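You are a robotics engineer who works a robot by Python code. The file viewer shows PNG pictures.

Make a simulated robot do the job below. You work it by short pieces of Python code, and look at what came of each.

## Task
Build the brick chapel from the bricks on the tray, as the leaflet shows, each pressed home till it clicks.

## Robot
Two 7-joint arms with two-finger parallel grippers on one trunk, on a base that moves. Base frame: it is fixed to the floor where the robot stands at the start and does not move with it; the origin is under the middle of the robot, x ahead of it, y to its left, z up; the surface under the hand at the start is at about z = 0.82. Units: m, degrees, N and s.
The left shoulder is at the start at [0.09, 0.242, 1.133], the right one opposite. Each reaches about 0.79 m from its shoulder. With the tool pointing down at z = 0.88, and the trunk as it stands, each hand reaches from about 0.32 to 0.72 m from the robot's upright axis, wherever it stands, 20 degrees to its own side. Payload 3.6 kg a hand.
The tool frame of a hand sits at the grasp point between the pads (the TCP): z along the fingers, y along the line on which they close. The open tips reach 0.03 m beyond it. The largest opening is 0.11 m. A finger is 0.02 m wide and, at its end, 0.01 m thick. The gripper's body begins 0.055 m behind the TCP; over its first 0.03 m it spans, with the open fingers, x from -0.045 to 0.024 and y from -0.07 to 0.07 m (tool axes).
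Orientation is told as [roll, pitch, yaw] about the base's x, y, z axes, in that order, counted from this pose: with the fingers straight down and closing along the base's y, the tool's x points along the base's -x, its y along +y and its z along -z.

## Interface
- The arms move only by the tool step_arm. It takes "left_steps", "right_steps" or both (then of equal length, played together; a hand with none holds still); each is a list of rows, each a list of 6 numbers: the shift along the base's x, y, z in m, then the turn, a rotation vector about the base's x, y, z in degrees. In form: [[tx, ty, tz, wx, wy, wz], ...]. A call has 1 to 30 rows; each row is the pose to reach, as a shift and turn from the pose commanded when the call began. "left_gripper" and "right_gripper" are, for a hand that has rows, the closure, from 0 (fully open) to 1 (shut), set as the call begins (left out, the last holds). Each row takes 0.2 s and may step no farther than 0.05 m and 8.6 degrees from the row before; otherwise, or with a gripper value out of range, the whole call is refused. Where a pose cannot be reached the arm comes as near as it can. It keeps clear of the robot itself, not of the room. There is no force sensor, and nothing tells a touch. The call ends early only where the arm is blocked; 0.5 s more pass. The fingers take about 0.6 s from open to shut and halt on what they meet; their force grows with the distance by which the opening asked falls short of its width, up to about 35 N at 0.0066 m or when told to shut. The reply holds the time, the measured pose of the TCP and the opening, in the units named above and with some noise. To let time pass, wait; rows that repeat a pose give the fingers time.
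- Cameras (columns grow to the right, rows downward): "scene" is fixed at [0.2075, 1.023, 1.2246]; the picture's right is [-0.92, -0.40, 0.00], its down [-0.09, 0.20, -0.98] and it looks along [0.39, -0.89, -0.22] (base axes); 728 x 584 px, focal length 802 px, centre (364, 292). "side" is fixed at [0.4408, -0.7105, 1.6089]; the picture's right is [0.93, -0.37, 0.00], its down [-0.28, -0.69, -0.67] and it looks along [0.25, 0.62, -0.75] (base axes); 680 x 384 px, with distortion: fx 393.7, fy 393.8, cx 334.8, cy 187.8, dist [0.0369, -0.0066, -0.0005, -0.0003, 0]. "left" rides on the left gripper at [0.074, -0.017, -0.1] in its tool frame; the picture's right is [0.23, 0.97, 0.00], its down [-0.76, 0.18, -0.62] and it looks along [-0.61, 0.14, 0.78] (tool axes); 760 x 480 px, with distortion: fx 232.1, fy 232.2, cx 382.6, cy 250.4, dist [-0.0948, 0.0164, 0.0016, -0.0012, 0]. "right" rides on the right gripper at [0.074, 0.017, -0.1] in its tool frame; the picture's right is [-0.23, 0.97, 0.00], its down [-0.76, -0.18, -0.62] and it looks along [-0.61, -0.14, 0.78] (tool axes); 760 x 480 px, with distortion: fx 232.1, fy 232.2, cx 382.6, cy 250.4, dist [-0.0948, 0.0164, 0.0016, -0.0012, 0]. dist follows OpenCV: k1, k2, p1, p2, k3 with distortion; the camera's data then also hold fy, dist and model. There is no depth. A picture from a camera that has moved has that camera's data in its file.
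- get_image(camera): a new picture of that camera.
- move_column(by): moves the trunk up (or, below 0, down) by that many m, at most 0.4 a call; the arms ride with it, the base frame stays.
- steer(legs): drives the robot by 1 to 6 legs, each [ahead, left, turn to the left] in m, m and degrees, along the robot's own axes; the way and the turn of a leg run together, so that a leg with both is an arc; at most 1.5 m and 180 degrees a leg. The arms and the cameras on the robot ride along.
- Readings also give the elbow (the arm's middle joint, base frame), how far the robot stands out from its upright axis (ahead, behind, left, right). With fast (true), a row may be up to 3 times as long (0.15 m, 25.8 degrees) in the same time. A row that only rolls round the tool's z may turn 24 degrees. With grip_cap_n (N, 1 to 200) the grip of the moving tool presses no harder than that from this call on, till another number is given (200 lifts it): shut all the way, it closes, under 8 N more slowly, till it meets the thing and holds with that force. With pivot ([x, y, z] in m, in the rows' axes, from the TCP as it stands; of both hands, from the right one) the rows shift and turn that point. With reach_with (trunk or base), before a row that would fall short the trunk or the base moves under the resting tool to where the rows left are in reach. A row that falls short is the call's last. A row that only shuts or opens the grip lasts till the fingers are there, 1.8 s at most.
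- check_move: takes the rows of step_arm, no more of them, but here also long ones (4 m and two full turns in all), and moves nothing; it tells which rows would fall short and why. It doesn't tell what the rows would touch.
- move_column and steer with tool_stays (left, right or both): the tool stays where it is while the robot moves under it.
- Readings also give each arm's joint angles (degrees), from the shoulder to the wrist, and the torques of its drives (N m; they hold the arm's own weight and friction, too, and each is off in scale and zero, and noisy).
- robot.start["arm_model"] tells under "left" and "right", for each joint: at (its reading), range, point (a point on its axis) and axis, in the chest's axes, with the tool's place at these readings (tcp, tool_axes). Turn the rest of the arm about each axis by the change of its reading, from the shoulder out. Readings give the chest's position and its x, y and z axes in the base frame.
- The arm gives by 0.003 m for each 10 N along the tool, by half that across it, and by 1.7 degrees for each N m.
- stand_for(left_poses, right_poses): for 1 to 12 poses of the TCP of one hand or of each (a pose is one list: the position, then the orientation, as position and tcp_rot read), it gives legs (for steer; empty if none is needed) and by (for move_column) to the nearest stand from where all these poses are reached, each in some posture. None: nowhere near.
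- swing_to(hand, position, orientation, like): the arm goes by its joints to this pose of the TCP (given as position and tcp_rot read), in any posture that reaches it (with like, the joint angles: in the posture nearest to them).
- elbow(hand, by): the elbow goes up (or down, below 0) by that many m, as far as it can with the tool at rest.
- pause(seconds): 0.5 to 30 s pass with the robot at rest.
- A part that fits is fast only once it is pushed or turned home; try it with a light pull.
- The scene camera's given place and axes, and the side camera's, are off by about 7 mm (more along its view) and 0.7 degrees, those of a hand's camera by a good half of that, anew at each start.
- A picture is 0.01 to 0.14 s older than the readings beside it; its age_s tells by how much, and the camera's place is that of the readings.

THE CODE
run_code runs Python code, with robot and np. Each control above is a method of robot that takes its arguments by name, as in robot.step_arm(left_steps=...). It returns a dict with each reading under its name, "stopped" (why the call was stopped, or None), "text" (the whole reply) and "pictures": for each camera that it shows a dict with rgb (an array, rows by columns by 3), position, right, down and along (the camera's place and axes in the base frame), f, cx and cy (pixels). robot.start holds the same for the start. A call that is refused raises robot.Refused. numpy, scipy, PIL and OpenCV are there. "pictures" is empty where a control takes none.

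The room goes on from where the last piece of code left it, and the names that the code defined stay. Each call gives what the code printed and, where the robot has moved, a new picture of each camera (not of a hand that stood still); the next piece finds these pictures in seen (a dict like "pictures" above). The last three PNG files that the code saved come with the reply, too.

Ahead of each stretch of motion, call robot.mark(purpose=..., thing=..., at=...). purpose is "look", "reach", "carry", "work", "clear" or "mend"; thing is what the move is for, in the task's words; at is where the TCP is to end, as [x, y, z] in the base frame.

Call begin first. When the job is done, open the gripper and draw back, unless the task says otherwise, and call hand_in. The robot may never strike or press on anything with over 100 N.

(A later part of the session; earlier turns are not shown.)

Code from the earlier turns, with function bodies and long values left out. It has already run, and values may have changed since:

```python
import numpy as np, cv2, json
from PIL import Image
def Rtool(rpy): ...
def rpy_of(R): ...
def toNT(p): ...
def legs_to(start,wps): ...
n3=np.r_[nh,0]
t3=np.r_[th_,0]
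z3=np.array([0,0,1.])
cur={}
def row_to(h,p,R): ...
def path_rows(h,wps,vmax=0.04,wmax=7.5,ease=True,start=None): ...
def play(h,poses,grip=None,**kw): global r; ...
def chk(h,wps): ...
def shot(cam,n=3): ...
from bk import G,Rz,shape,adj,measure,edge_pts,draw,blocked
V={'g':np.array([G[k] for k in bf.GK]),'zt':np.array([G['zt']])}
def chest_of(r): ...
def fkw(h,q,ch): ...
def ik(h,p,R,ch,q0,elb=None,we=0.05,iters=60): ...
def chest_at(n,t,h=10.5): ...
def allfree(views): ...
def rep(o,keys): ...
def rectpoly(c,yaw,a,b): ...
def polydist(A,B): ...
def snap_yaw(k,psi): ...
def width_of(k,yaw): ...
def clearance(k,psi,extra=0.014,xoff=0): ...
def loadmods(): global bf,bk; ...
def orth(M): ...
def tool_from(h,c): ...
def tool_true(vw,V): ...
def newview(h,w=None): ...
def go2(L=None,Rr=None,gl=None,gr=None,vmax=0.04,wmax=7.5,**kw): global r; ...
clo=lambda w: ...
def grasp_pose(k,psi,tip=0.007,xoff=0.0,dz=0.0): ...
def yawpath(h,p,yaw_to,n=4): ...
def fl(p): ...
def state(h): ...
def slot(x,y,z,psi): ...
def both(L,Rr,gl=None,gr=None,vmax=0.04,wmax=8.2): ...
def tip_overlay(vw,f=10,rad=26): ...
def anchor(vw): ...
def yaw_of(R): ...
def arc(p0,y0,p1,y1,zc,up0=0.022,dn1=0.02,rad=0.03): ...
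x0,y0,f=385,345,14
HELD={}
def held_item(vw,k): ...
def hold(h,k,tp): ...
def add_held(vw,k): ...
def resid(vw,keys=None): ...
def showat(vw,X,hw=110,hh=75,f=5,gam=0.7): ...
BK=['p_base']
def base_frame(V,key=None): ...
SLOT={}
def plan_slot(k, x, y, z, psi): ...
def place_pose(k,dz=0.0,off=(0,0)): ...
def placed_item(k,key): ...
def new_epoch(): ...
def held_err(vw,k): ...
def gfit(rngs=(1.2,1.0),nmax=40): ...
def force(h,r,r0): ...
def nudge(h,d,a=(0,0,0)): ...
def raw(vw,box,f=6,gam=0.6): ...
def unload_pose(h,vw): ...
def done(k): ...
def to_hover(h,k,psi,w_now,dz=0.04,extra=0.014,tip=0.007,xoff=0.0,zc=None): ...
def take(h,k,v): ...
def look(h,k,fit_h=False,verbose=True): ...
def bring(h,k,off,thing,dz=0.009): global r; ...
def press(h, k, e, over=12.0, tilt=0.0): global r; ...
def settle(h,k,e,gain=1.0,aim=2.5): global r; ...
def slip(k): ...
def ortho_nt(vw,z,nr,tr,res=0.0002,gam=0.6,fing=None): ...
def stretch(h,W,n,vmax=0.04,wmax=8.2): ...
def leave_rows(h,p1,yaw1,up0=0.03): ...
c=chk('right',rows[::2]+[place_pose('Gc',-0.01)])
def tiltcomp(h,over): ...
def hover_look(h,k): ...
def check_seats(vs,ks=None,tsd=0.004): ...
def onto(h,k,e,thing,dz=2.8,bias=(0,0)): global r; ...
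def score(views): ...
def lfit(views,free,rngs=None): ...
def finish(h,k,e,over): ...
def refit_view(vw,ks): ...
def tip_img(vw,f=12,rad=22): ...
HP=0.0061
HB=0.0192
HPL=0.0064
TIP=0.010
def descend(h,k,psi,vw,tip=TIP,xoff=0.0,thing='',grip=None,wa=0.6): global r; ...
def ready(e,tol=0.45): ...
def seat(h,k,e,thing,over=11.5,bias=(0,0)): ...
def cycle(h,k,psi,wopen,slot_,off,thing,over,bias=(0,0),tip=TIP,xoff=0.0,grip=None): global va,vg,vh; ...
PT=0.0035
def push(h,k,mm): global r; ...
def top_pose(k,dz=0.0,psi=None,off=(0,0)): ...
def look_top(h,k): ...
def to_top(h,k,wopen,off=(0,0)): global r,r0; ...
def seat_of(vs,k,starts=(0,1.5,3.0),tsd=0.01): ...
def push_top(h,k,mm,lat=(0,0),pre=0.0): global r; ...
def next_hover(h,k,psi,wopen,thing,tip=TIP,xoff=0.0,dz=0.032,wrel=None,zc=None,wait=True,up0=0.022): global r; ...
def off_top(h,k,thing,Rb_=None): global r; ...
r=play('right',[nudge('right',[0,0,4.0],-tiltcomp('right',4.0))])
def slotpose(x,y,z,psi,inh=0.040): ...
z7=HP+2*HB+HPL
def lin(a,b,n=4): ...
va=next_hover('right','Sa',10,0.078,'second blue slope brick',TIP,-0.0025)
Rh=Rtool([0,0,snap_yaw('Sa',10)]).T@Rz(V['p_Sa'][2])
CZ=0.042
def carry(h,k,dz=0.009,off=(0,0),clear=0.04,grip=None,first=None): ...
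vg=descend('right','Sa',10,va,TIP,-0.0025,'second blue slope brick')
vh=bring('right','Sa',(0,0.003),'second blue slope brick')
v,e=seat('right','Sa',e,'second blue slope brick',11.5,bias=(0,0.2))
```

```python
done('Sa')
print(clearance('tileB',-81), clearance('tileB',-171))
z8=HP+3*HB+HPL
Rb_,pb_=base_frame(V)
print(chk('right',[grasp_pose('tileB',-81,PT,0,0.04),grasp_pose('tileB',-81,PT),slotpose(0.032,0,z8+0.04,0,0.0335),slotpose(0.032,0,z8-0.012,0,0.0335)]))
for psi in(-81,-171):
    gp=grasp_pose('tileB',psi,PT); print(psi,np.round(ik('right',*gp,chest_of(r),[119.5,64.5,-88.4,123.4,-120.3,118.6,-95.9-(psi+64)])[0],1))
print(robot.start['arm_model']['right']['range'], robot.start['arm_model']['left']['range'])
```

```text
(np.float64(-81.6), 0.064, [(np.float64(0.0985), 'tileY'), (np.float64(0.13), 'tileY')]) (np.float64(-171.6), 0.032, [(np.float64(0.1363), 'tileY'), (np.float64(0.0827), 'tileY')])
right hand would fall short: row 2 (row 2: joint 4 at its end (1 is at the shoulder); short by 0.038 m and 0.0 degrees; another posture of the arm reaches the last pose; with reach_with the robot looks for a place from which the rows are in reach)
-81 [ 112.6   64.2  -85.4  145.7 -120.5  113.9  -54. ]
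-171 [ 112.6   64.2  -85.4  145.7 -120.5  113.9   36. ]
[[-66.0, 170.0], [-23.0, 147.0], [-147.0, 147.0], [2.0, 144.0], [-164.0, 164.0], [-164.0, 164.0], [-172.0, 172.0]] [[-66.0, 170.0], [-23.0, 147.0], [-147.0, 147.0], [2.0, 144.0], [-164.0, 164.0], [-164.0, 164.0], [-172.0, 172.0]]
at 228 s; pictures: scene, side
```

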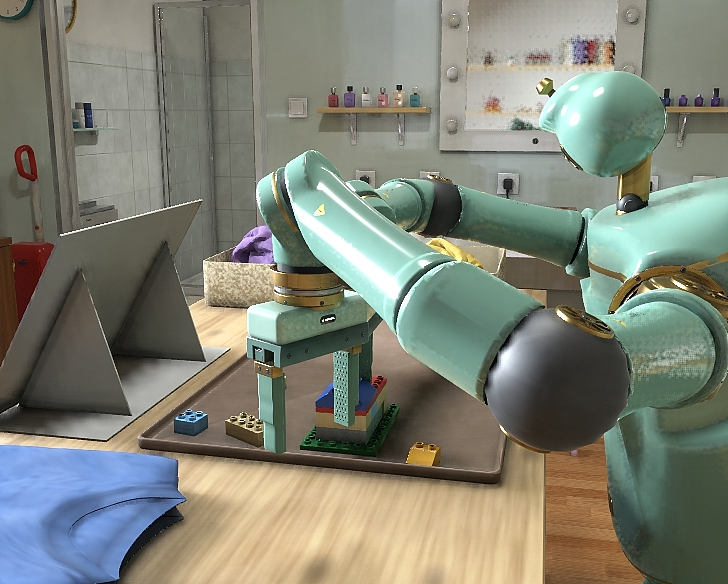

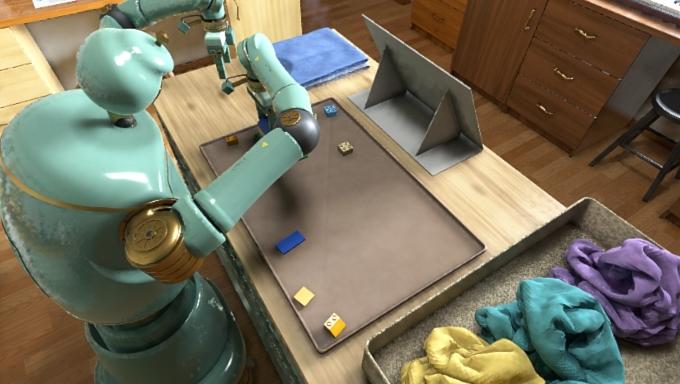

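```python
ch=chest_of(r); print('chest',ch[0],toNT(ch[0]),np.round(ch[1],3))
for h in('left','right'):
    _,_,pts=fkw(h,r[h+'_joint angles'],ch); print(h,'shoulder',np.round(toNT(pts[1]),3),np.round(pts[1][2],3),'wrist',np.round(pts[5],3))
q0=[119.5,64.5,-88.4,123.4,-120.3,118.6,-78]
for k,psi in(('tileB',-81),('tileY',-71),('Yb',-74)):
    gp=grasp_pose(k,psi,PT); hv=grasp_pose(k,psi,PT,0,0.04)
    for d in([0,0,0],[0.02,0,0],[0.04,0,0],[0,0,0.03],[0,0,0.06]):
        D=d[0]*n3+d[1]*t3+d[2]*z3
        t_=chk('right',[(hv[0]+D,hv[1]),(gp[0]+D,gp[1])])
        print(k,d,np.round(ik('right',gp[0]+D,gp[1],ch,q0)[0][3],1),t_[:130])
print(robot.stand_for(right_poses=[list(map(float,np.r_[grasp_pose('tileB',-81,PT)[0],0,0,snap_yaw('tileB',-81)]))])['text'])
```

```text
chest [ 0.2534 -0.0216  1.0228] [ 0.2452 -0.0674] [[ 0.927 -0.187  0.325]
 [ 0.177  0.982  0.062]
 [-0.331 -0.     0.944]]
left shoulder [0.262 0.174] 1.017 wrist [0.536 0.395 1.152]
right shoulder [ 0.265 -0.309] 1.017 wrist [0.594 0.154 1.106]
tileB [0, 0, 0] 145.7 right hand would fall short: row 2 (row 2: joint 4 at its end (1 is at the shoulder); short by 0.038 m and 0.0 degrees; the last p
tileB [0.02, 0, 0] 141.5 every row is in reach
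tileB [0.04, 0, 0] 137.3 every row is in reach
tileB [0, 0, 0.03] 144.5 right hand would fall short: row 2 (row 2: joint 4 at its end (1 is at the shoulder); short by 0.011 m and 0.0 degrees; the last p
tileB [0, 0, 0.06] 142.5 every row is in reach
tileY [0, 0, 0] 146.7 right hand would fall short: row 1, 2 (row 1: joint 4 at its end (1 is at the shoulder); short by 0.125 m and 18.0 degrees; the la
tileY [0.02, 0, 0] 143.2 every row is in reach
tileY [0.04, 0, 0] 139.5 every row is in reach
tileY [0, 0, 0.03] 145.5 right hand would fall short: row 2 (row 2: joint 4 at its end (1 is at the shoulder); short by 0.027 m and 0.0 degrees; the last p
tileY [0, 0, 0.06] 143.5 every row is in reach
Yb [0, 0, 0] 131.9 every row is in reach
Yb [0.02, 0, 0] 128.7 every row is in reach
Yb [0.04, 0, 0] 125.3 every row is in reach
Yb [0, 0, 0.03] 130.9 every row is in reach
Yb [0, 0, 0.06] 129.2 every row is in reach
legs: []
by: 0.1
at 228 s; pictures: scene, side
```

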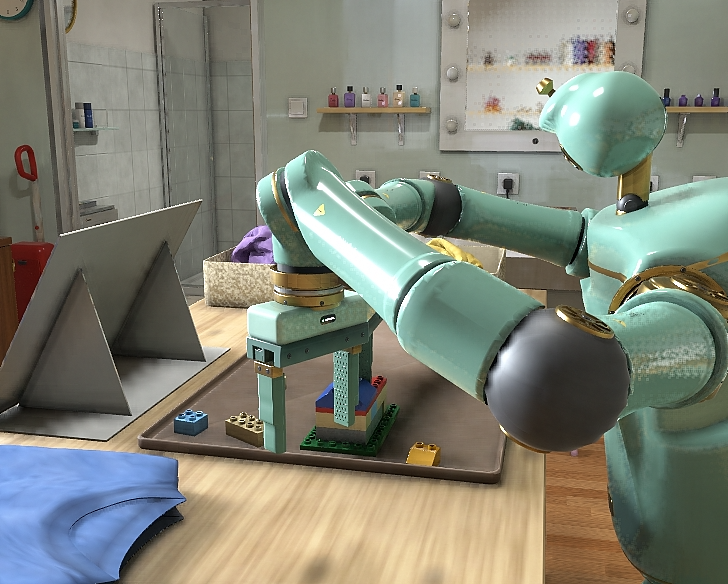

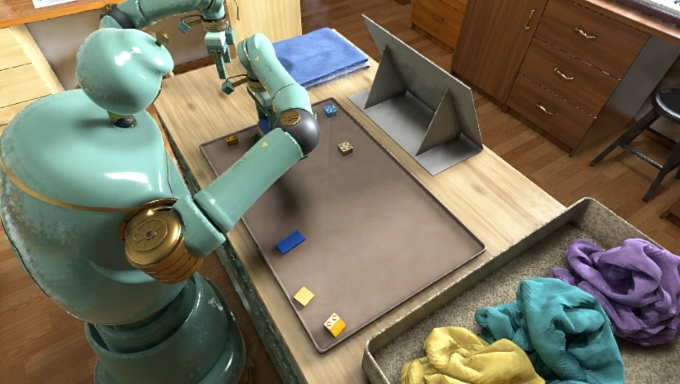

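```python
state('left'); qL=r['left_joint angles']
Rb_,pb_=base_frame(V)
def trial(h,W,q):
    print('  ',chk(h,W)[:260])
    prev=cur[h]
    for w in W:
        for s_ in lin(prev,w,4): q,err=ik(h,*s_,ch,q)
        prev=w; _,_,pts=fkw(h,q,ch); print('    ',np.round(toNT(w[0]),3),np.round(q),round(err,4),'elbow',np.round(toNT(pts[3]),2),round(pts[3][2],2))
for psi,pp in((-81,0),(-81,-180),(9,-90),(-171,-90)):
    print('tileB',psi,pp)
    trial('left',[grasp_pose('tileB',psi,PT,0,0.06),grasp_pose('tileB',psi,PT),slotpose(0.032,0,z8+0.04,(pp+psi)/2,0.0335),slotpose(0.032,0,z8-0.012,pp,0.0335)],qL)
```

```text
left pos [0.5363, 0.3959, 0.9609] rot [0.0, 0.0, -20.0] open 0.0785 q [128.9, 70.8, -87.2, 112.8, 155.9, -136.2, 64.7] elbow [0.2917, 0.5204, 1.0583] err mm [-0.4  1.3 -2.2] t 227.5
tileB -81 0
   left hand would fall short: row 1, 2, 3, 4 (row 1: the arm would meet the other arm; short by 0.42 m and 36.0 degrees; the last pose is in reach with the trunk moved by 0.2 m; with reach_with the robot looks for a place from which the rows are in reach)
     [ 0.496 -0.296] [ 120.  -31.  -81.   67.  138. -120.   58.] 0.0 elbow [ 0.51 -0.01] 1.07
     [ 0.496 -0.296] [ 112.  -31.  -86.   70.  129. -115.   56.] 0.0 elbow [ 0.52 -0.01] 1.03
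     [0.626 0.042] [ 128.   31.  -87.  105.  150. -121.   76.] 0.0 elbow [0.53 0.31] 1.11
     [0.626 0.042] [ 129.   32.  -97.  109.  141. -107.  109.] 0.0 elbow [0.53 0.31] 1.11
tileB -81 -180
   left hand would fall short: row 1, 2, 3, 4 (row 1: the arm would meet the other arm; short by 0.42 m and 36.0 degrees; the last pose is in reach with the trunk moved by 0.2 m; with reach_with the robot looks for a place from which the rows are in reach)
     [ 0.496 -0.296] [ 120.  -31.  -81.   67.  138. -120.   58.] 0.0 elbow [ 0.51 -0.01] 1.07
     [ 0.496 -0.296] [ 112.  -31.  -86.   70.  129. -115.   56.] 0.0 elbow [ 0.52 -0.01] 1.03
     [0.626 0.042] [ 114.   28.  -69.  105.  158. -144.    6.] 0.0 elbow [0.55 0.3 ] 1.05
     [0.626 0.042] [  98.   26.  -59.  109.  160. -162.  -29.] 0.0 elbow [0.55 0.29] 0.97
tileB 9 -90
   left hand would fall short: row 1, 2, 3, 4 (row 1: the arm would meet the other arm; short by 0.424 m and 28.0 degrees; the last pose is in reach with the trunk moved by 0.2 m; with reach_with the robot looks for a place from which the rows are in reach)
     [ 0.496 -0.296] [ 135.  -30.  -94.   67.  148. -101.  134.] 0.0 elbow [ 0.49 -0.01] 1.13
     [ 0.496 -0.296] [129. -31. -99.  70. 141. -94. 133.] 0.0 elbow [ 0.5  -0.01] 1.09
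     [0.626 0.042] [ 128.   31.  -87.  105.  150. -121.   76.] 0.0 elbow [0.53 0.31] 1.11
     [0.626 0.042] [ 111.   31.  -76.  109.  144. -131.   36.] 0.0 elbow [0.54 0.31] 1.03
tileB -171 -90
   left hand would fall short: row 1, 2, 3, 4 (row 1: the arm would meet the other arm; short by 0.411 m and 97.0 degrees; the last pose is in reach with the trunk moved by 0.2 m; with reach_with the robot looks for a place from which the rows are in reach)
     [ 0.496 -0.296] [ 103.  -35.  -66.   67.  134. -148.  -14.] 0.0 elbow [ 0.5  -0.03] 1.0
     [ 0.496 -0.296] [  91.  -34.  -70.   70.  123. -146.  -17.] 0.0 elbow [ 0.5  -0.02] 0.95
     [0.626 0.042] [ 114.   28.  -69.  105.  158. -145.    6.] 0.0 elbow [0.55 0.3 ] 1.05
     [0.626 0.042] [ 112.   31.  -76.  109.  144. -130.   36.] 0.0 elbow [0.54 0.31] 1.03
at 228 s; pictures: scene, side
```

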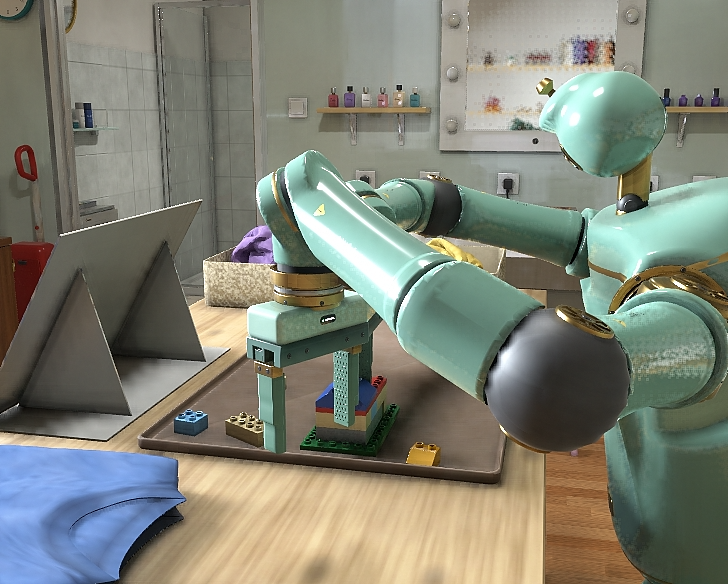

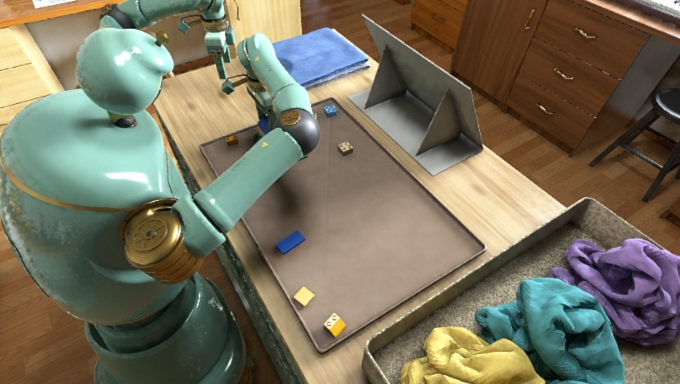

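```python
c=robot.get_image('side')['pictures']['side']; Image.fromarray(c['rgb'][150:384,60:400]).resize((1020,702),Image.LANCZOS).save('a.png')
x0,y0,h0=r['robot x, y, heading']
def chest_at(dn,dt,dh):
    Rr_=Rz(dh); c0=np.array([x0,y0,0]); return (c0+dn*n3+dt*t3+Rr_@(ch[0]-c0),Rr_@ch[1])
z9=HP+3*HB+HPL
jobs=[('right','tileB',-81,PT),('right','T22',-89,TIP),('right','Yb',-74,TIP),('right','tileY',-71,PT),('left','Ta',-29,TIP),('left','Ba',-100,TIP),('left','Ya',-102,TIP),('left','T22',-89,TIP)]
q0s=dict(right=[119.5,40,-88.4,110,-120.3,118.6,-60],left=[120,31,-85,105,150,-125,50])
for st in((0,0,0),(0,0.06,-7),(0,0.07,-6),(0,0.05,-6),(0,0.08,-7),(-0.01,0.06,-6),(0,0.07,-8)):
    cc=chest_at(*st); s=''
    for h,k,psi,tip in jobs:
        q,err=ik(h,*grasp_pose(k,psi,tip),cc,q0s[h],elb=12); s+=' %s%s %d/%d%s'%(h[0],k,q[1],q[3],'' if err<1e-3 else '!')
    for h,ps in(('right',slotpose(0.032,0,z9,0,0.0335)),('right',slotpose(-0.032,0,z9+3*HB,-90,0.0335)),('left',slotpose(-0.032,0,z7,-90))):
        q,err=ik(h,*ps,cc,q0s[h],elb=12); s+=' %s-slot %d/%d'%(h[0],q[1],q[3])
    print(st,s)
```

```text
Traceback (most recent call last):
  File "code103", line 1, in <module>
    c=robot.get_image('side')['pictures']['side']; Image.fromarray(c['rgb'][150:384,60:400]).resize((1020,702),Image.LANCZOS).save('a.png')
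      ~~~~~~~~~~~~~~~^^^^^^^^
TypeError: Robot.__getattr__.<locals>.call() takes 0 positional arguments but 1 was given
at 228 s; pictures: none, as the robot has not moved
```

```python
c=robot.get_image(camera='side')['pictures']['side']; Image.fromarray(c['rgb'][150:384,60:400]).resize((1020,702),Image.LANCZOS).save('a.png')
x0,y0,h0=r['robot x, y, heading']
def chest_at(dn,dt,dh):
    Rr_=Rz(dh); c0=np.array([x0,y0,0]); return (c0+dn*n3+dt*t3+Rr_@(ch[0]-c0),Rr_@ch[1])
z9=HP+3*HB+HPL
jobs=[('right','tileB',-81,PT),('right','T22',-89,TIP),('right','Yb',-74,TIP),('right','tileY',-71,PT),('left','Ta',-29,TIP),('left','Ba',-100,TIP),('left','Ya',-102,TIP),('left','T22',-89,TIP)]
q0s=dict(right=[119.5,40,-88.4,110,-120.3,118.6,-60],left=[120,31,-85,105,150,-125,50])
for st in((0,0,0),(0,0.06,-7),(0,0.07,-6),(0,0.05,-6),(0,0.08,-7),(-0.01,0.06,-6),(0,0.07,-8)):
    cc=chest_at(*st); s=''
    for h,k,psi,tip in jobs:
        q,err=ik(h,*grasp_pose(k,psi,tip),cc,q0s[h],elb=12); s+=' %s%s %d/%d%s'%(h[0],k,q[1],q[3],'' if err<1e-3 else '!')
    for h,ps in(('right',slotpose(0.032,0,z9,0,0.0335)),('right',slotpose(-0.032,0,z9+3*HB,-90,0.0335)),('left',slotpose(-0.032,0,z7,-90))):
        q,err=ik(h,*ps,cc,q0s[h],elb=12); s+=' %s-slot %d/%d'%(h[0],q[1],q[3])
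    print(st,s)
```

```text
(0, 0, 0)  rtileB 61/145 rT22 6/59 rYb 112/131 rtileY 107/146 lTa 24/80 lBa 8/42 lYa 47/138 lT22 -10/38 r-slot -7/74 r-slot 3/83 l-slot 20/102
(0, 0.06, -7)  rtileB 62/138 rT22 1/51 rYb 104/119 rtileY 93/136 lTa 28/85 lBa 15/53 lYa 44/140 lT22 -7/40 r-slot -7/76 r-slot 3/83 l-slot 20/102
(0, 0.07, -6)  rtileB 65/139 rT22 5/55 rYb 105/118 rtileY 105/135 lTa 25/82 lBa 11/48 lYa 40/138 lT22 -13/31 r-slot -3/79 r-slot 7/86 l-slot 17/99
(0, 0.05, -6)  rtileB 62/140 rT22 1/52 rYb 105/121 rtileY 104/137 lTa 28/84 lBa 15/52 lYa 45/140 lT22 -7/41 r-slot -7/75 r-slot 3/83 l-slot 21/103
(0, 0.08, -7)  rtileB 65/138 rT22 4/54 rYb 104/116 rtileY 104/133 lTa 25/83 lBa 12/49 lYa 40/138 lT22 -13/30 r-slot -3/80 r-slot 7/86 l-slot 17/99
(-0.01, 0.06, -6)  rtileB 62/137 rT22 1/48 rYb 104/118 rtileY 93/134 lTa 25/80 lBa 10/44 lYa 43/137 lT22 -13/28 r-slot -6/75 r-slot 4/82 l-slot 18/99
(0, 0.07, -8)  rtileB 62/137 rT22 0/50 rYb 104/117 rtileY 92/134 lTa 28/85 lBa 16/53 lYa 43/140 lT22 -7/40 r-slot -6/76 r-slot 3/83 l-slot 20/102
at 228 s; pictures: a.png
```

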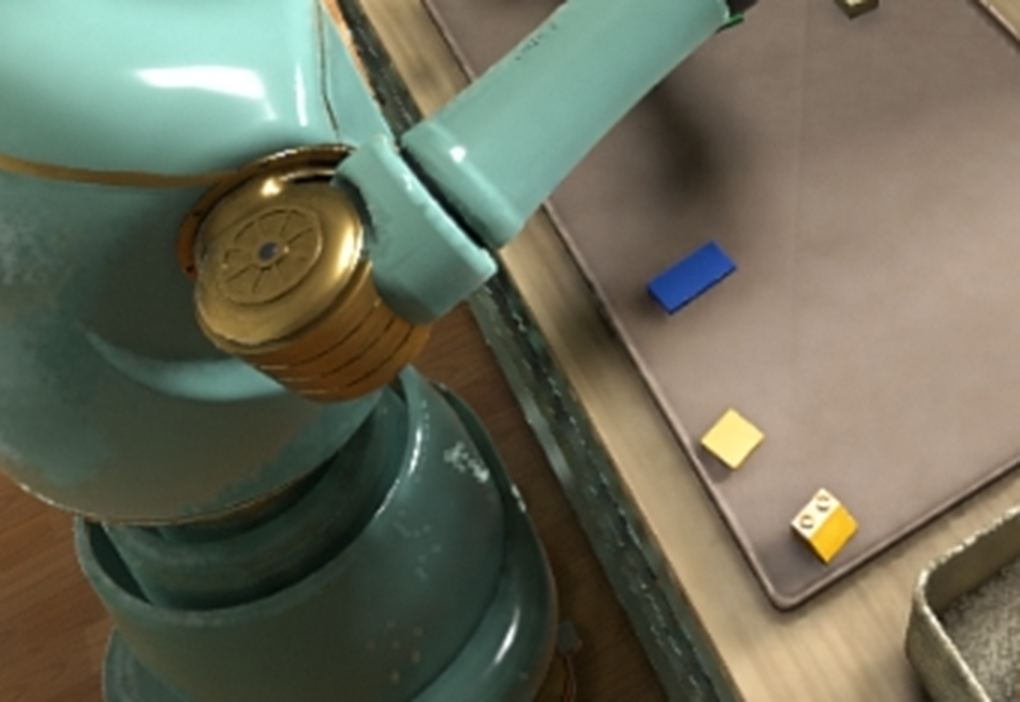

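```python
h='right'; dn,dt,dh=-0.003,0.07,-7.0
c0=np.array([x0,y0,0]); D=dn*n3+dt*t3
gp=grasp_pose('tileB',-81,PT,0,0.036); pre=(c0+Rz(-dh)@(gp[0]-c0-D),Rz(-dh)@gp[1])
p0,Ra=cur[h]
W=arc(p0,yaw_of(Ra),pre[0]+[0,0,0.008],yaw_of(pre[1]),p0[2]+0.034,dn1=0.004)
rows=[cur[h]]+path_rows(h,W,0.042,8.2)+[pre]
t_=chk(h,rows[1::2]+[pre,(pre[0]-[0,0,0.036],pre[1])]); print(t_)
assert 'short' not in t_
robot.mark(purpose='reach',thing='blue 2x4 tile',at=fl(grasp_pose('tileB',-81,PT)[0]))
r=play(h,rows,grip=clo(0.078)); state(h)
xa=r['robot x, y, heading']; rA=r
legs=legs_to(xa,[(x0+D[0],y0+D[1],h0+dh)]); print(legs)
r=robot.steer(legs=legs); print(r['stopped'],r['text'])
xb=r['robot x, y, heading']; Rr_=Rz(xb[2]-xa[2])
for hh in('left','right'):
    cur[hh]=(np.r_[xb[:2],0]+Rr_@(cur[hh][0]-np.r_[xa[:2],0]),Rr_@cur[hh][1]); state(hh)
```

```text
every row is in reach
right pos [0.5795, -0.2151, 0.8886] rot [0.1, 0.0, -64.1] open 0.0785 q [116.1, 65.6, -82.4, 137.1, -119.0, 120.2, -73.7] elbow [0.5159, -0.4994, 1.04] err mm [-2.9  0.2 -4.6] t 231.0
[[-0.0069, 0.0698, -7.0]]
None t: 232.1
left_position: [0.5681, 0.4123, 0.963]
left_tcp_rot: [-0.1, 0.0, -27.0]
left_opening: 0.0785
left_joint angles: [128.9, 70.8, -87.2, 112.7, 155.9, -136.3, 64.8]
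left_joint torques: [7.25, -3.47, 3.66, -1.66, 0.1, 0.24, 0.05]
left_elbow: [0.3442, 0.5662, 1.0605]
right_position: [0.5387, -0.2001, 0.8915]
right_tcp_rot: [0.1, 0.1, -70.9]
right_opening: 0.0785
right_joint angles: [116.2, 65.7, -82.4, 137.1, -119.0, 120.2, -73.9]
right_joint torques: [9.49, -0.73, 6.59, -0.67, 0.19, -0.08, -0.18]
right_elbow: [0.4435, -0.4694, 1.039]
trunk travel left (down, up): [-0.136, 0.627]
robot x, y, heading: [0.1184, 0.0256, 3.8]
stands out: [0.528, 0.304, 0.593, 0.577]
chest position: [0.2394, 0.0329, 1.0216]
chest axes: [[0.9416, 0.0629, -0.3309], [-0.0664, 0.9978, 0.0008], [0.3302, 0.0212, 0.9437]]
left pos [0.5681, 0.4123, 0.963] rot [-0.1, 0.0, -27.0] open 0.0785 q [128.9, 70.8, -87.2, 112.7, 155.9, -136.3, 64.8] elbow [0.3442, 0.5662, 1.0605] err mm [-4.4  5.7 -0.1] t 232.1
right pos [0.5387, -0.2001, 0.8915] rot [0.1, 0.1, -70.9] open 0.0785 q [116.2, 65.7, -82.4, 137.1, -119.0, 120.2, -73.9] elbow [0.4435, -0.4694, 1.039] err mm [-4.8  4.2 -1.7] t 232.1
at 232 s; pictures: scene, right, left, side
```

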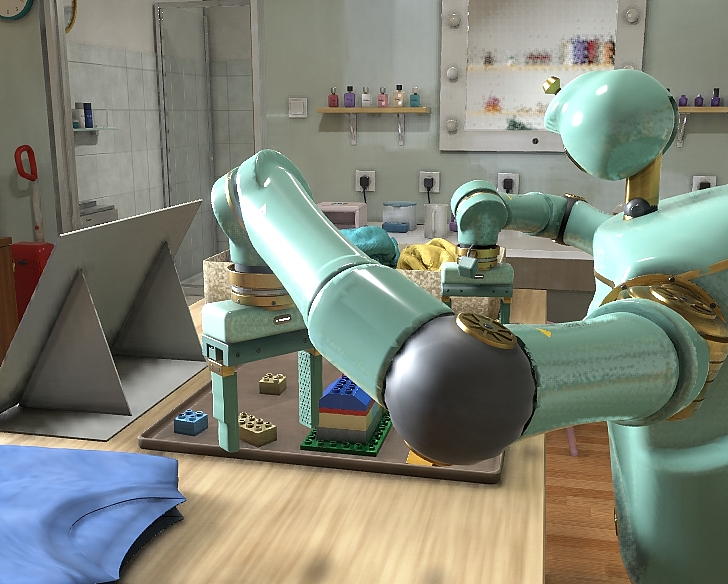

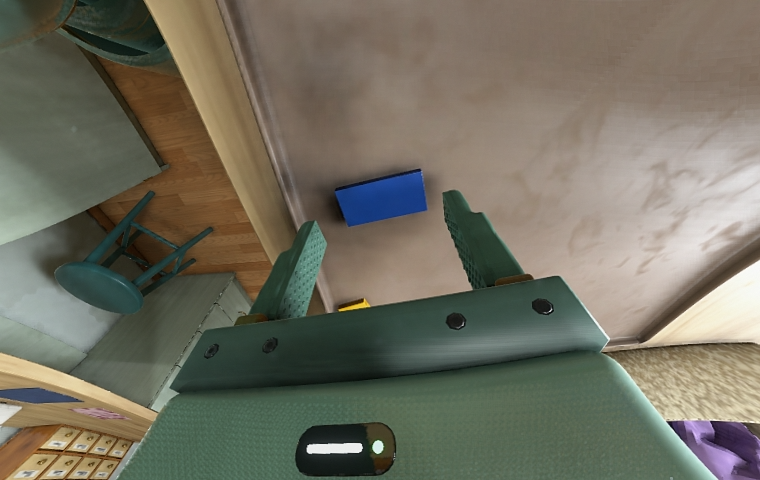

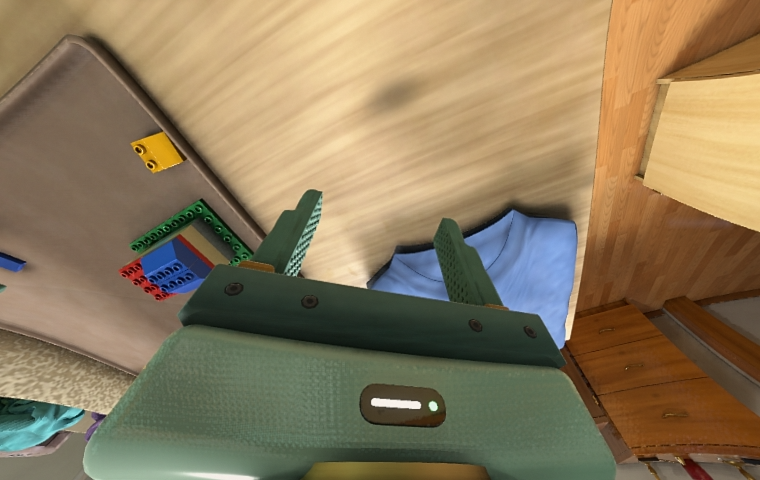

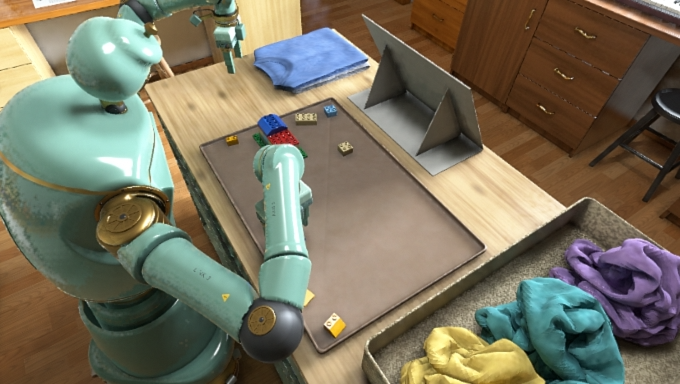

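```python
for hh in('left','right'):
    c=shot(hh,3); cur[hh]=tool_from(hh,c); print(hh,np.round(cur[hh][0],4),np.round(rpy_of(cur[hh][1]),2))
cur['left']=(cur['left'][0],Rtool([0,0,-27.0])); cur['right']=(cur['right'][0],Rtool([0,0,snap_yaw('tileB',-81)]))
va=hover_look('right','tileB')
b0=V[BK[0]].copy(); vl=newview('left'); o=lfit([vl],[]); print('left view',np.round(V[vl['id']]*1000,1),o['mad'],resid(vl,['base','Ya','Sa','Sb']))
print(seat_of([vl],'Sa'),seat_of([vl],'Sb'))
```

```text
left [0.5704 0.4115 0.9622] [  0.01  -0.08 -27.02]
right [ 0.5398 -0.2003  0.8919] [  0.14  -0.13 -70.89]
hover fit 0.12 {'tileB': (132, 0.08)} moved [-0.75 -0.81  0.07] view [ 0.  -0.5 -0.1  1.3  0.1  0.2]
left view [-0.4  0.9  0.3 -1.5  0.7 -0.8] 0.3540592630729712 {'base': (68, 0.13), 'Ya': (36, 0.28), 'Sa': (4, 0.24)}
Sa dz 0.33(0.74) tilt [0. 0.] n=4 Sb dz 1.00(4.00) tilt [0. 0.] n=1
at 232 s; pictures: c.png
```

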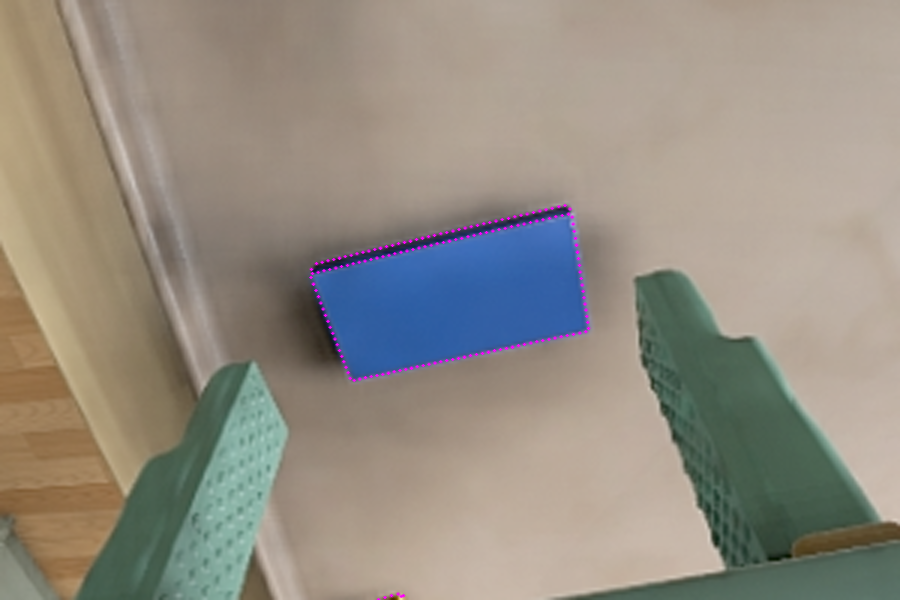

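```python
gp=grasp_pose('tileB',-81,PT); t_=chk('right',[gp]); print(t_); assert 'short' not in t_
vg=descend('right','tileB',-81,va,PT,0.0,'blue 2x4 tile'); state('right')
Image.fromarray(showat(vg,np.r_[V['p_tileB'][:2],0.83],150,100,3)).save('c.png')
```

```text
every row is in reach
hover true-cmd [-0.   0.6 -0.3]
at grasp: true-cmd [-1.15  2.17 -0.36] [-0.   -0.13  0.09] mad 0.12 {'tileB': (162, 0.07)} in hand [-2.4  0.6 33.1]
right pos [0.5404, -0.1998, 0.8572] rot [0.1, 0.0, -70.8] open 0.0785 q [110.9, 66.5, -84.7, 138.4, -122.9, 115.3, -71.4] elbow [0.4435, -0.4697, 1.0234] err mm [-0.7  1.5 -0. ] t 233.2
at 233 s; pictures: scene, right, side, c.png
```

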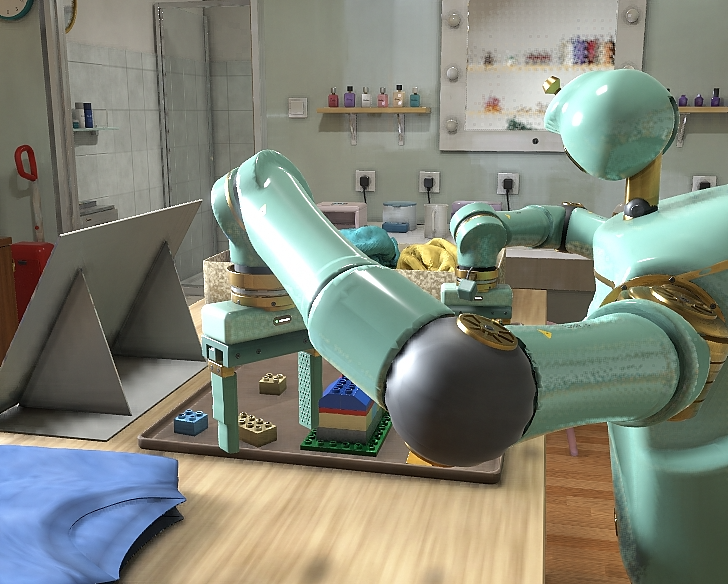

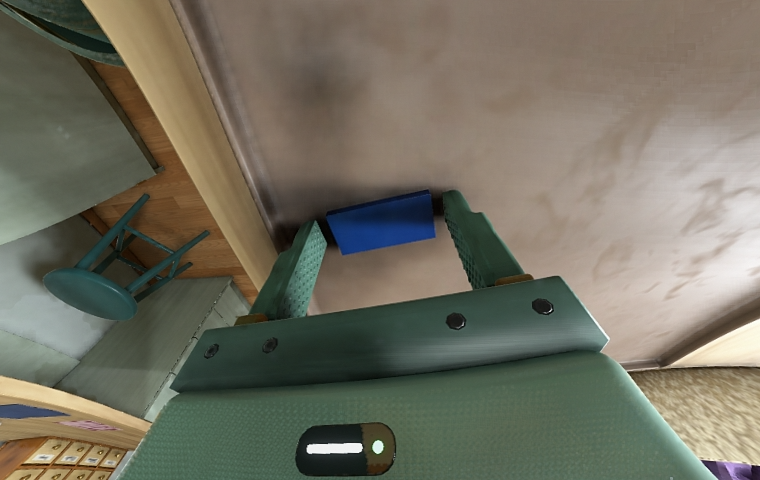

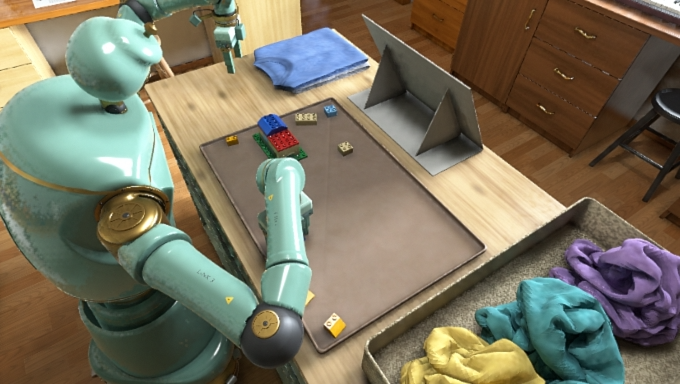

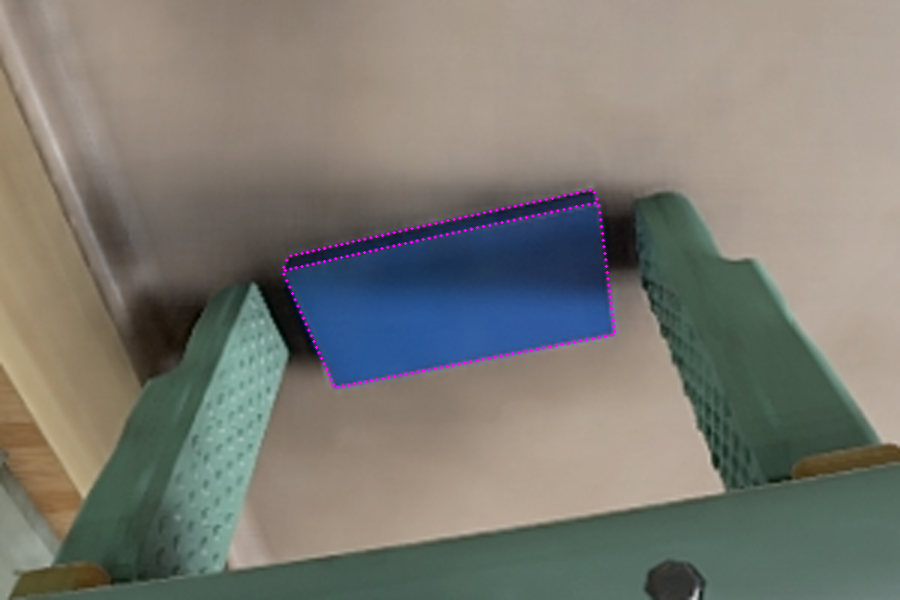

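```python
CZ=0.034
take('right','tileB',vg); plan_slot('tileB',0.032,0,HP+3*HB+HPL,0)
vh=bring('right','tileB',(0,0),'blue 2x4 tile'); print(seat_of([vh],'Sa')); e=held_err(vh,'tileB')
```

```text
right pos [0.6064, 0.155, 0.935] rot [0.2, 0.4, 10.0] open 0.0625 q [125.8, -5.0, -89.2, 77.9, -110.7, 113.2, -140.1] elbow [0.5635, -0.1332, 1.1051] err mm [ 1.1 -0.3 -1. ] t 237.7
held err [-0.03 -0.29  9.13] [ 0.27 -0.4  -0.51] | true-cmd [0.6  0.01 0.13] [ 0.17  0.28 -0.09] | hand [-2.2  0.1 33.1] [-0.2 -0.   0.3] | base [  0.6134   0.1244 -79.52  ] mad 0.23 open 0.0625
{'base': (271, 0.22), 'Ga': (28, 0.2), 'Gc': (14, 0.09), 'brown': (4, 0.24), 'arch': (6, 0.31), 'Tc': (2, 0.15), 'Td': (1, 0.09), 'Ra': (138, 0.12), 'Sa': (88, 0.24), 'tileB': (106, 0.11)}
Sa dz 0.12(0.37) tilt [ 0.3 -0.1] n=88
at 238 s; pictures: scene, right, side, a.png
```

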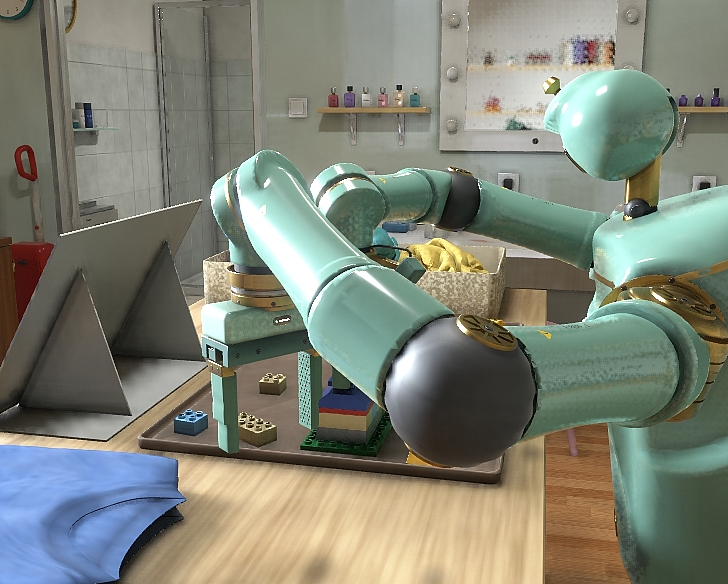

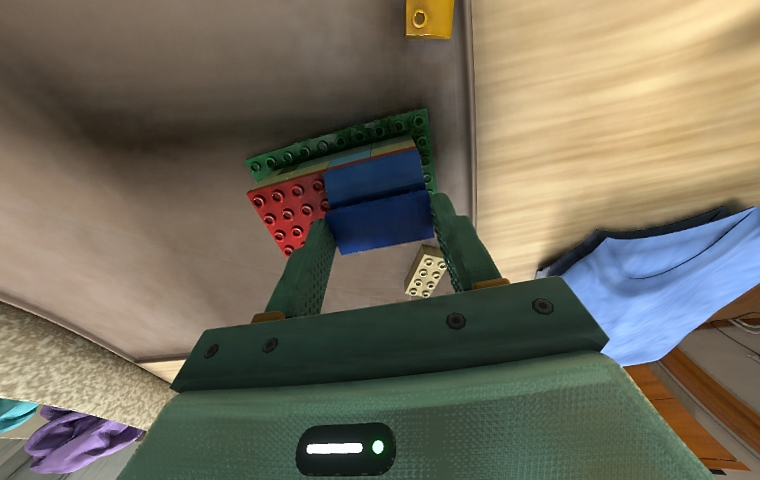

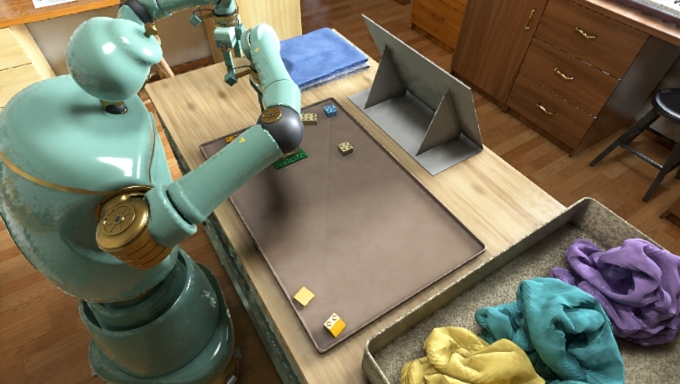

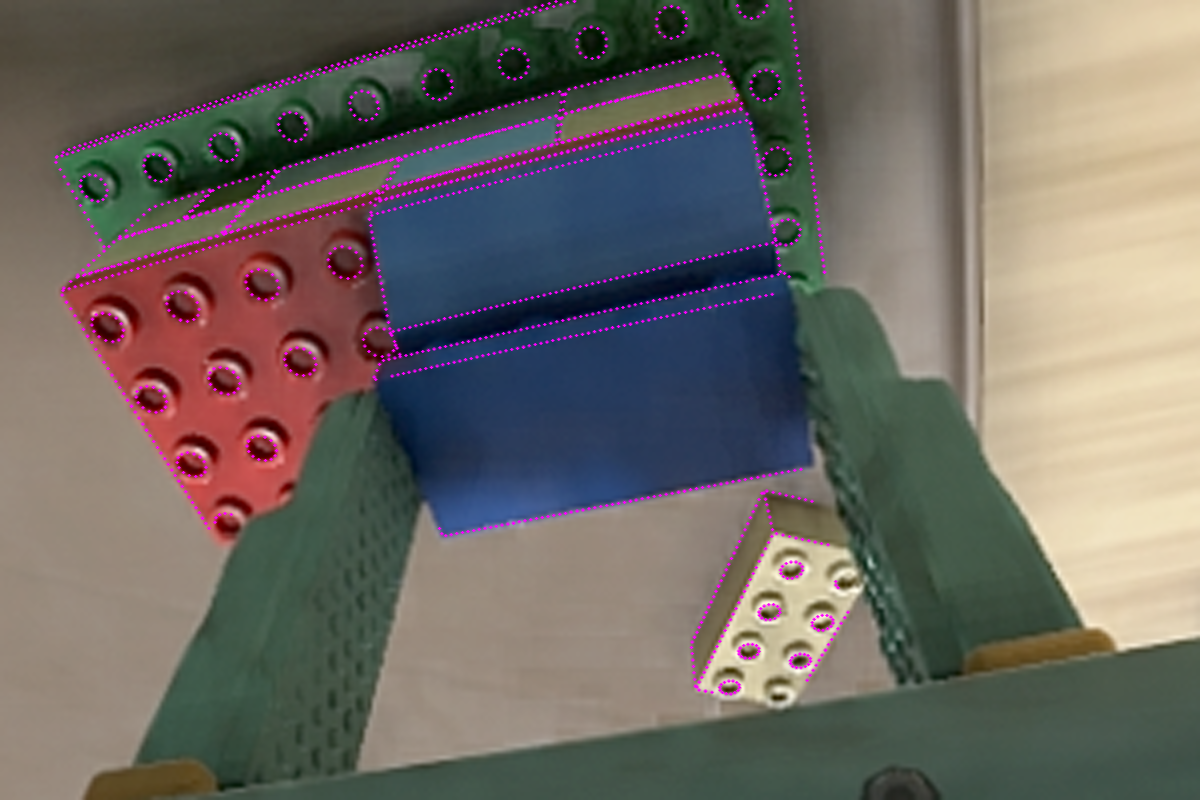

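```python
v,e=seat('right','tileB',e,'blue 2x4 tile',11.5)
```

```text
held err [0.13 0.12 3.57] [ 0.36 -0.4  -0.06] | true-cmd [0.91 0.36 0.9 ] [ 0.17  0.37 -0.22] | hand [-2.2  0.1 33.1] [-0.2 -0.   0.3] | base [  0.6137   0.1247 -79.5872] mad 0.23 open 0.0625
right pos [0.6065, 0.156, 0.9259] rot [0.0, -0.1, 10.6] open 0.0625 q [125.1, -5.0, -89.9, 78.6, -111.0, 112.1, -139.4] elbow [0.5648, -0.1291, 1.0982] err mm [ 1.5  0.7 -0.3] t 240.0
held err [ 0.23  0.21 -0.16] [-0.2  -0.15  0.02] | true-cmd [0.35 0.5  0.62] [-0.08 -0.19 -0.18] | hand [-2.2  0.1 33.1] [-0.2 -0.   0.3] | base [  0.6136   0.1246 -79.6225] mad 0.22 open 0.0625
slip px (0.34, array([1.12, 3.64], dtype=float32)) SEATED
at 240 s; pictures: scene, right, side, b.png
```

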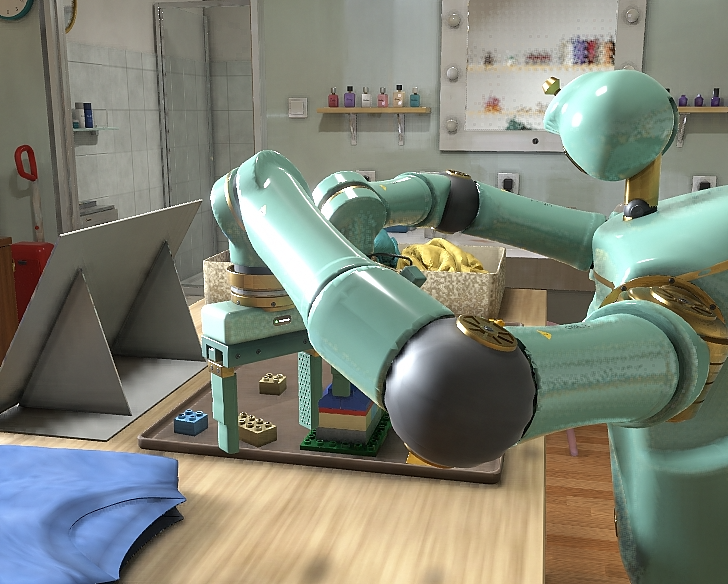

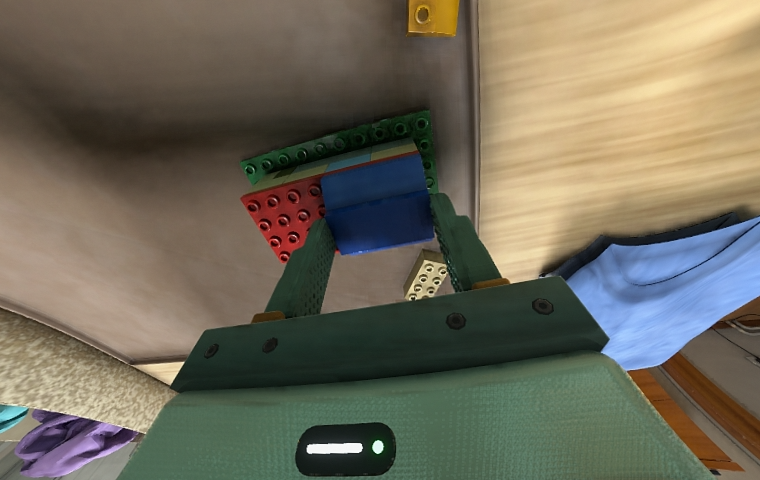

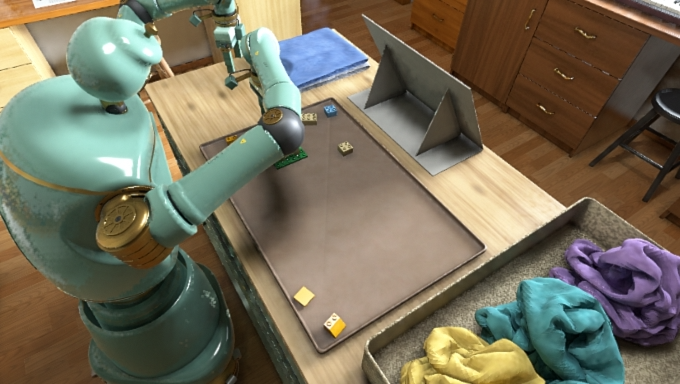

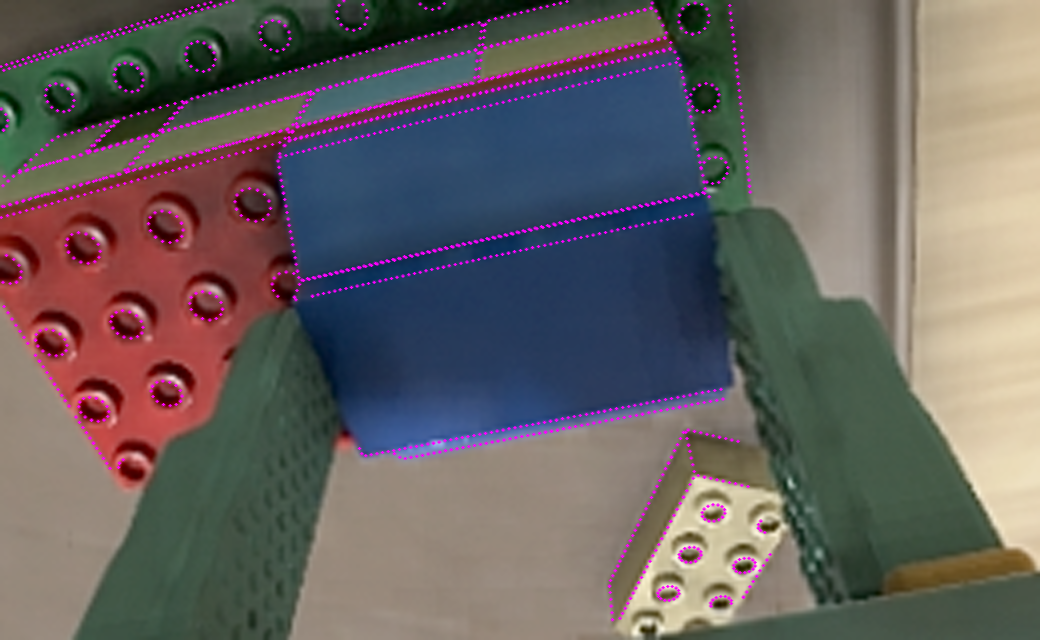

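```python
hv=HELD['tileB']['views']
ims=[]
for vw in hv[-2:]:
    im=vw['c']['rgb'][165:265,310:450].astype('f'); im=(255*np.clip(im/160,0,1)**0.6).astype('uint8')
    ims.append(np.array(Image.fromarray(im).resize((840,600),Image.BICUBIC)))
Image.fromarray(np.hstack(ims)).save('a.png')
print(resid(dict(v,use=None),['tileB','Sa']))
```

```text
{'Sa': (60, 0.18)}
at 240 s; pictures: a.png
```

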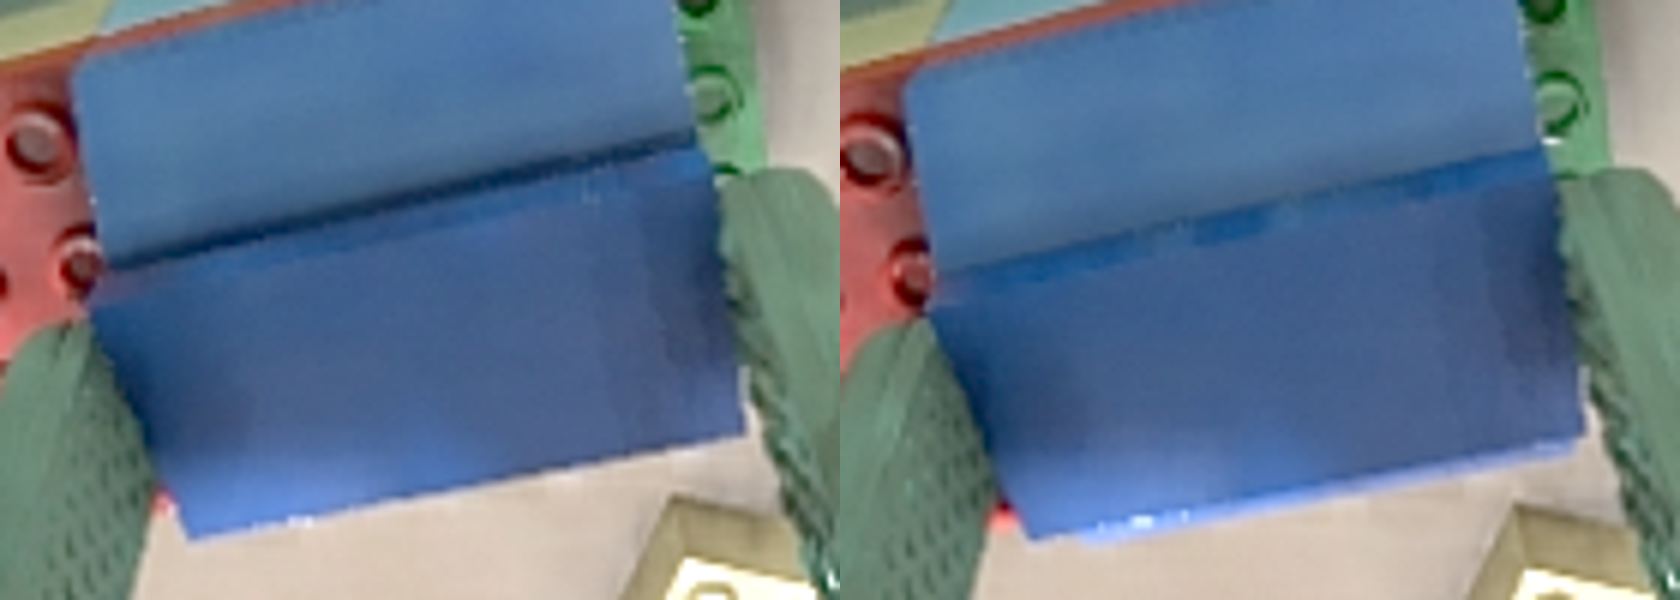

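```python
done('tileB')
print(clearance('Ta',-29),clearance('Yb',-74))
gR=grasp_pose('Yb',-74,TIP,0,0.055); gL=grasp_pose('Ta',-29,TIP,0,0.032)
Rrows=leave_rows('right',gR[0]+[0,0,0.01],yaw_of(gR[1]),up0=0.02)+[gR]
p0,Ra=cur['left']
WL=[(np.r_[p0[:2]*0.3+gL[0][:2]*0.7,0.95],Rtool([0,0,0.3*yaw_of(Ra)+0.7*yaw_of(gL[1])])),(np.r_[p0[:2]*0.08+gL[0][:2]*0.92,0.928],gL[1]),(gL[0]+[0,0,0.012],gL[1]),gL]
nw=4; Lrows=[cur['left']]*nw+stretch('left',WL,len(Rrows)-nw)
print(len(Lrows),len(Rrows),min(np.linalg.norm(a[0]-b[0]) for a,b in zip(Lrows,Rrows)))
n=max(len(Lrows),len(Rrows)); A_=Lrows+[Lrows[-1]]*(n-len(Lrows)); B_=Rrows+[Rrows[-1]]*(n-len(Rrows))
t_=robot.check_move(left_steps=[[float(x) for x in row_to('left',*q)] for q in A_+[grasp_pose('Ta',-29)]],right_steps=[[float(x) for x in row_to('right',*q)] for q in B_+[B_[-1]]])['text']; print(t_)
assert 'short' not in t_
robot.mark(purpose='reach',thing='tan 2x4 brick',at=fl(grasp_pose('Ta',-29)[0]))
r=go2(dict(rows=Lrows),dict(rows=Rrows),clo(0.046),clo(0.072)); state('left'); state('right')
va=hover_look('left','Ta')
```

```text
(np.float64(-29.3), 0.032, [(np.float64(0.0484), 'base'), (np.float64(0.0471), 'Ba')]) (np.float64(-73.9), 0.032, [(np.float64(0.0647), 'tileY'), (np.float64(0.0644), 'tileY')])
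20 20 0.25904431331365674
every row is in reach
left pos [0.7213, 0.2002, 0.8952] rot [0.2, 0.0, -18.9] open 0.0465 q [116.8, 26.6, -88.5, 82.4, 135.3, -117.7, 73.0] elbow [0.5247, 0.4098, 1.0522] err mm [-0.1 -0.4 -0.5] t 244.6
right pos [0.5651, -0.4217, 0.9182] rot [-0.1, -0.1, -63.3] open 0.0716 q [141.0, 93.1, -102.5, 114.6, -136.1, 138.2, -142.8] elbow [0.3064, -0.5169, 1.0155] err mm [ 2.8  1.  -0.5] t 244.6
hover fit 0.35 {'Ta': (170, 0.21)} moved [0.21 0.1  0.01] view [-1.   0.8  0.9 -0.3  0.1  1.9]
at 245 s; pictures: scene, right, left, side, c.png
```

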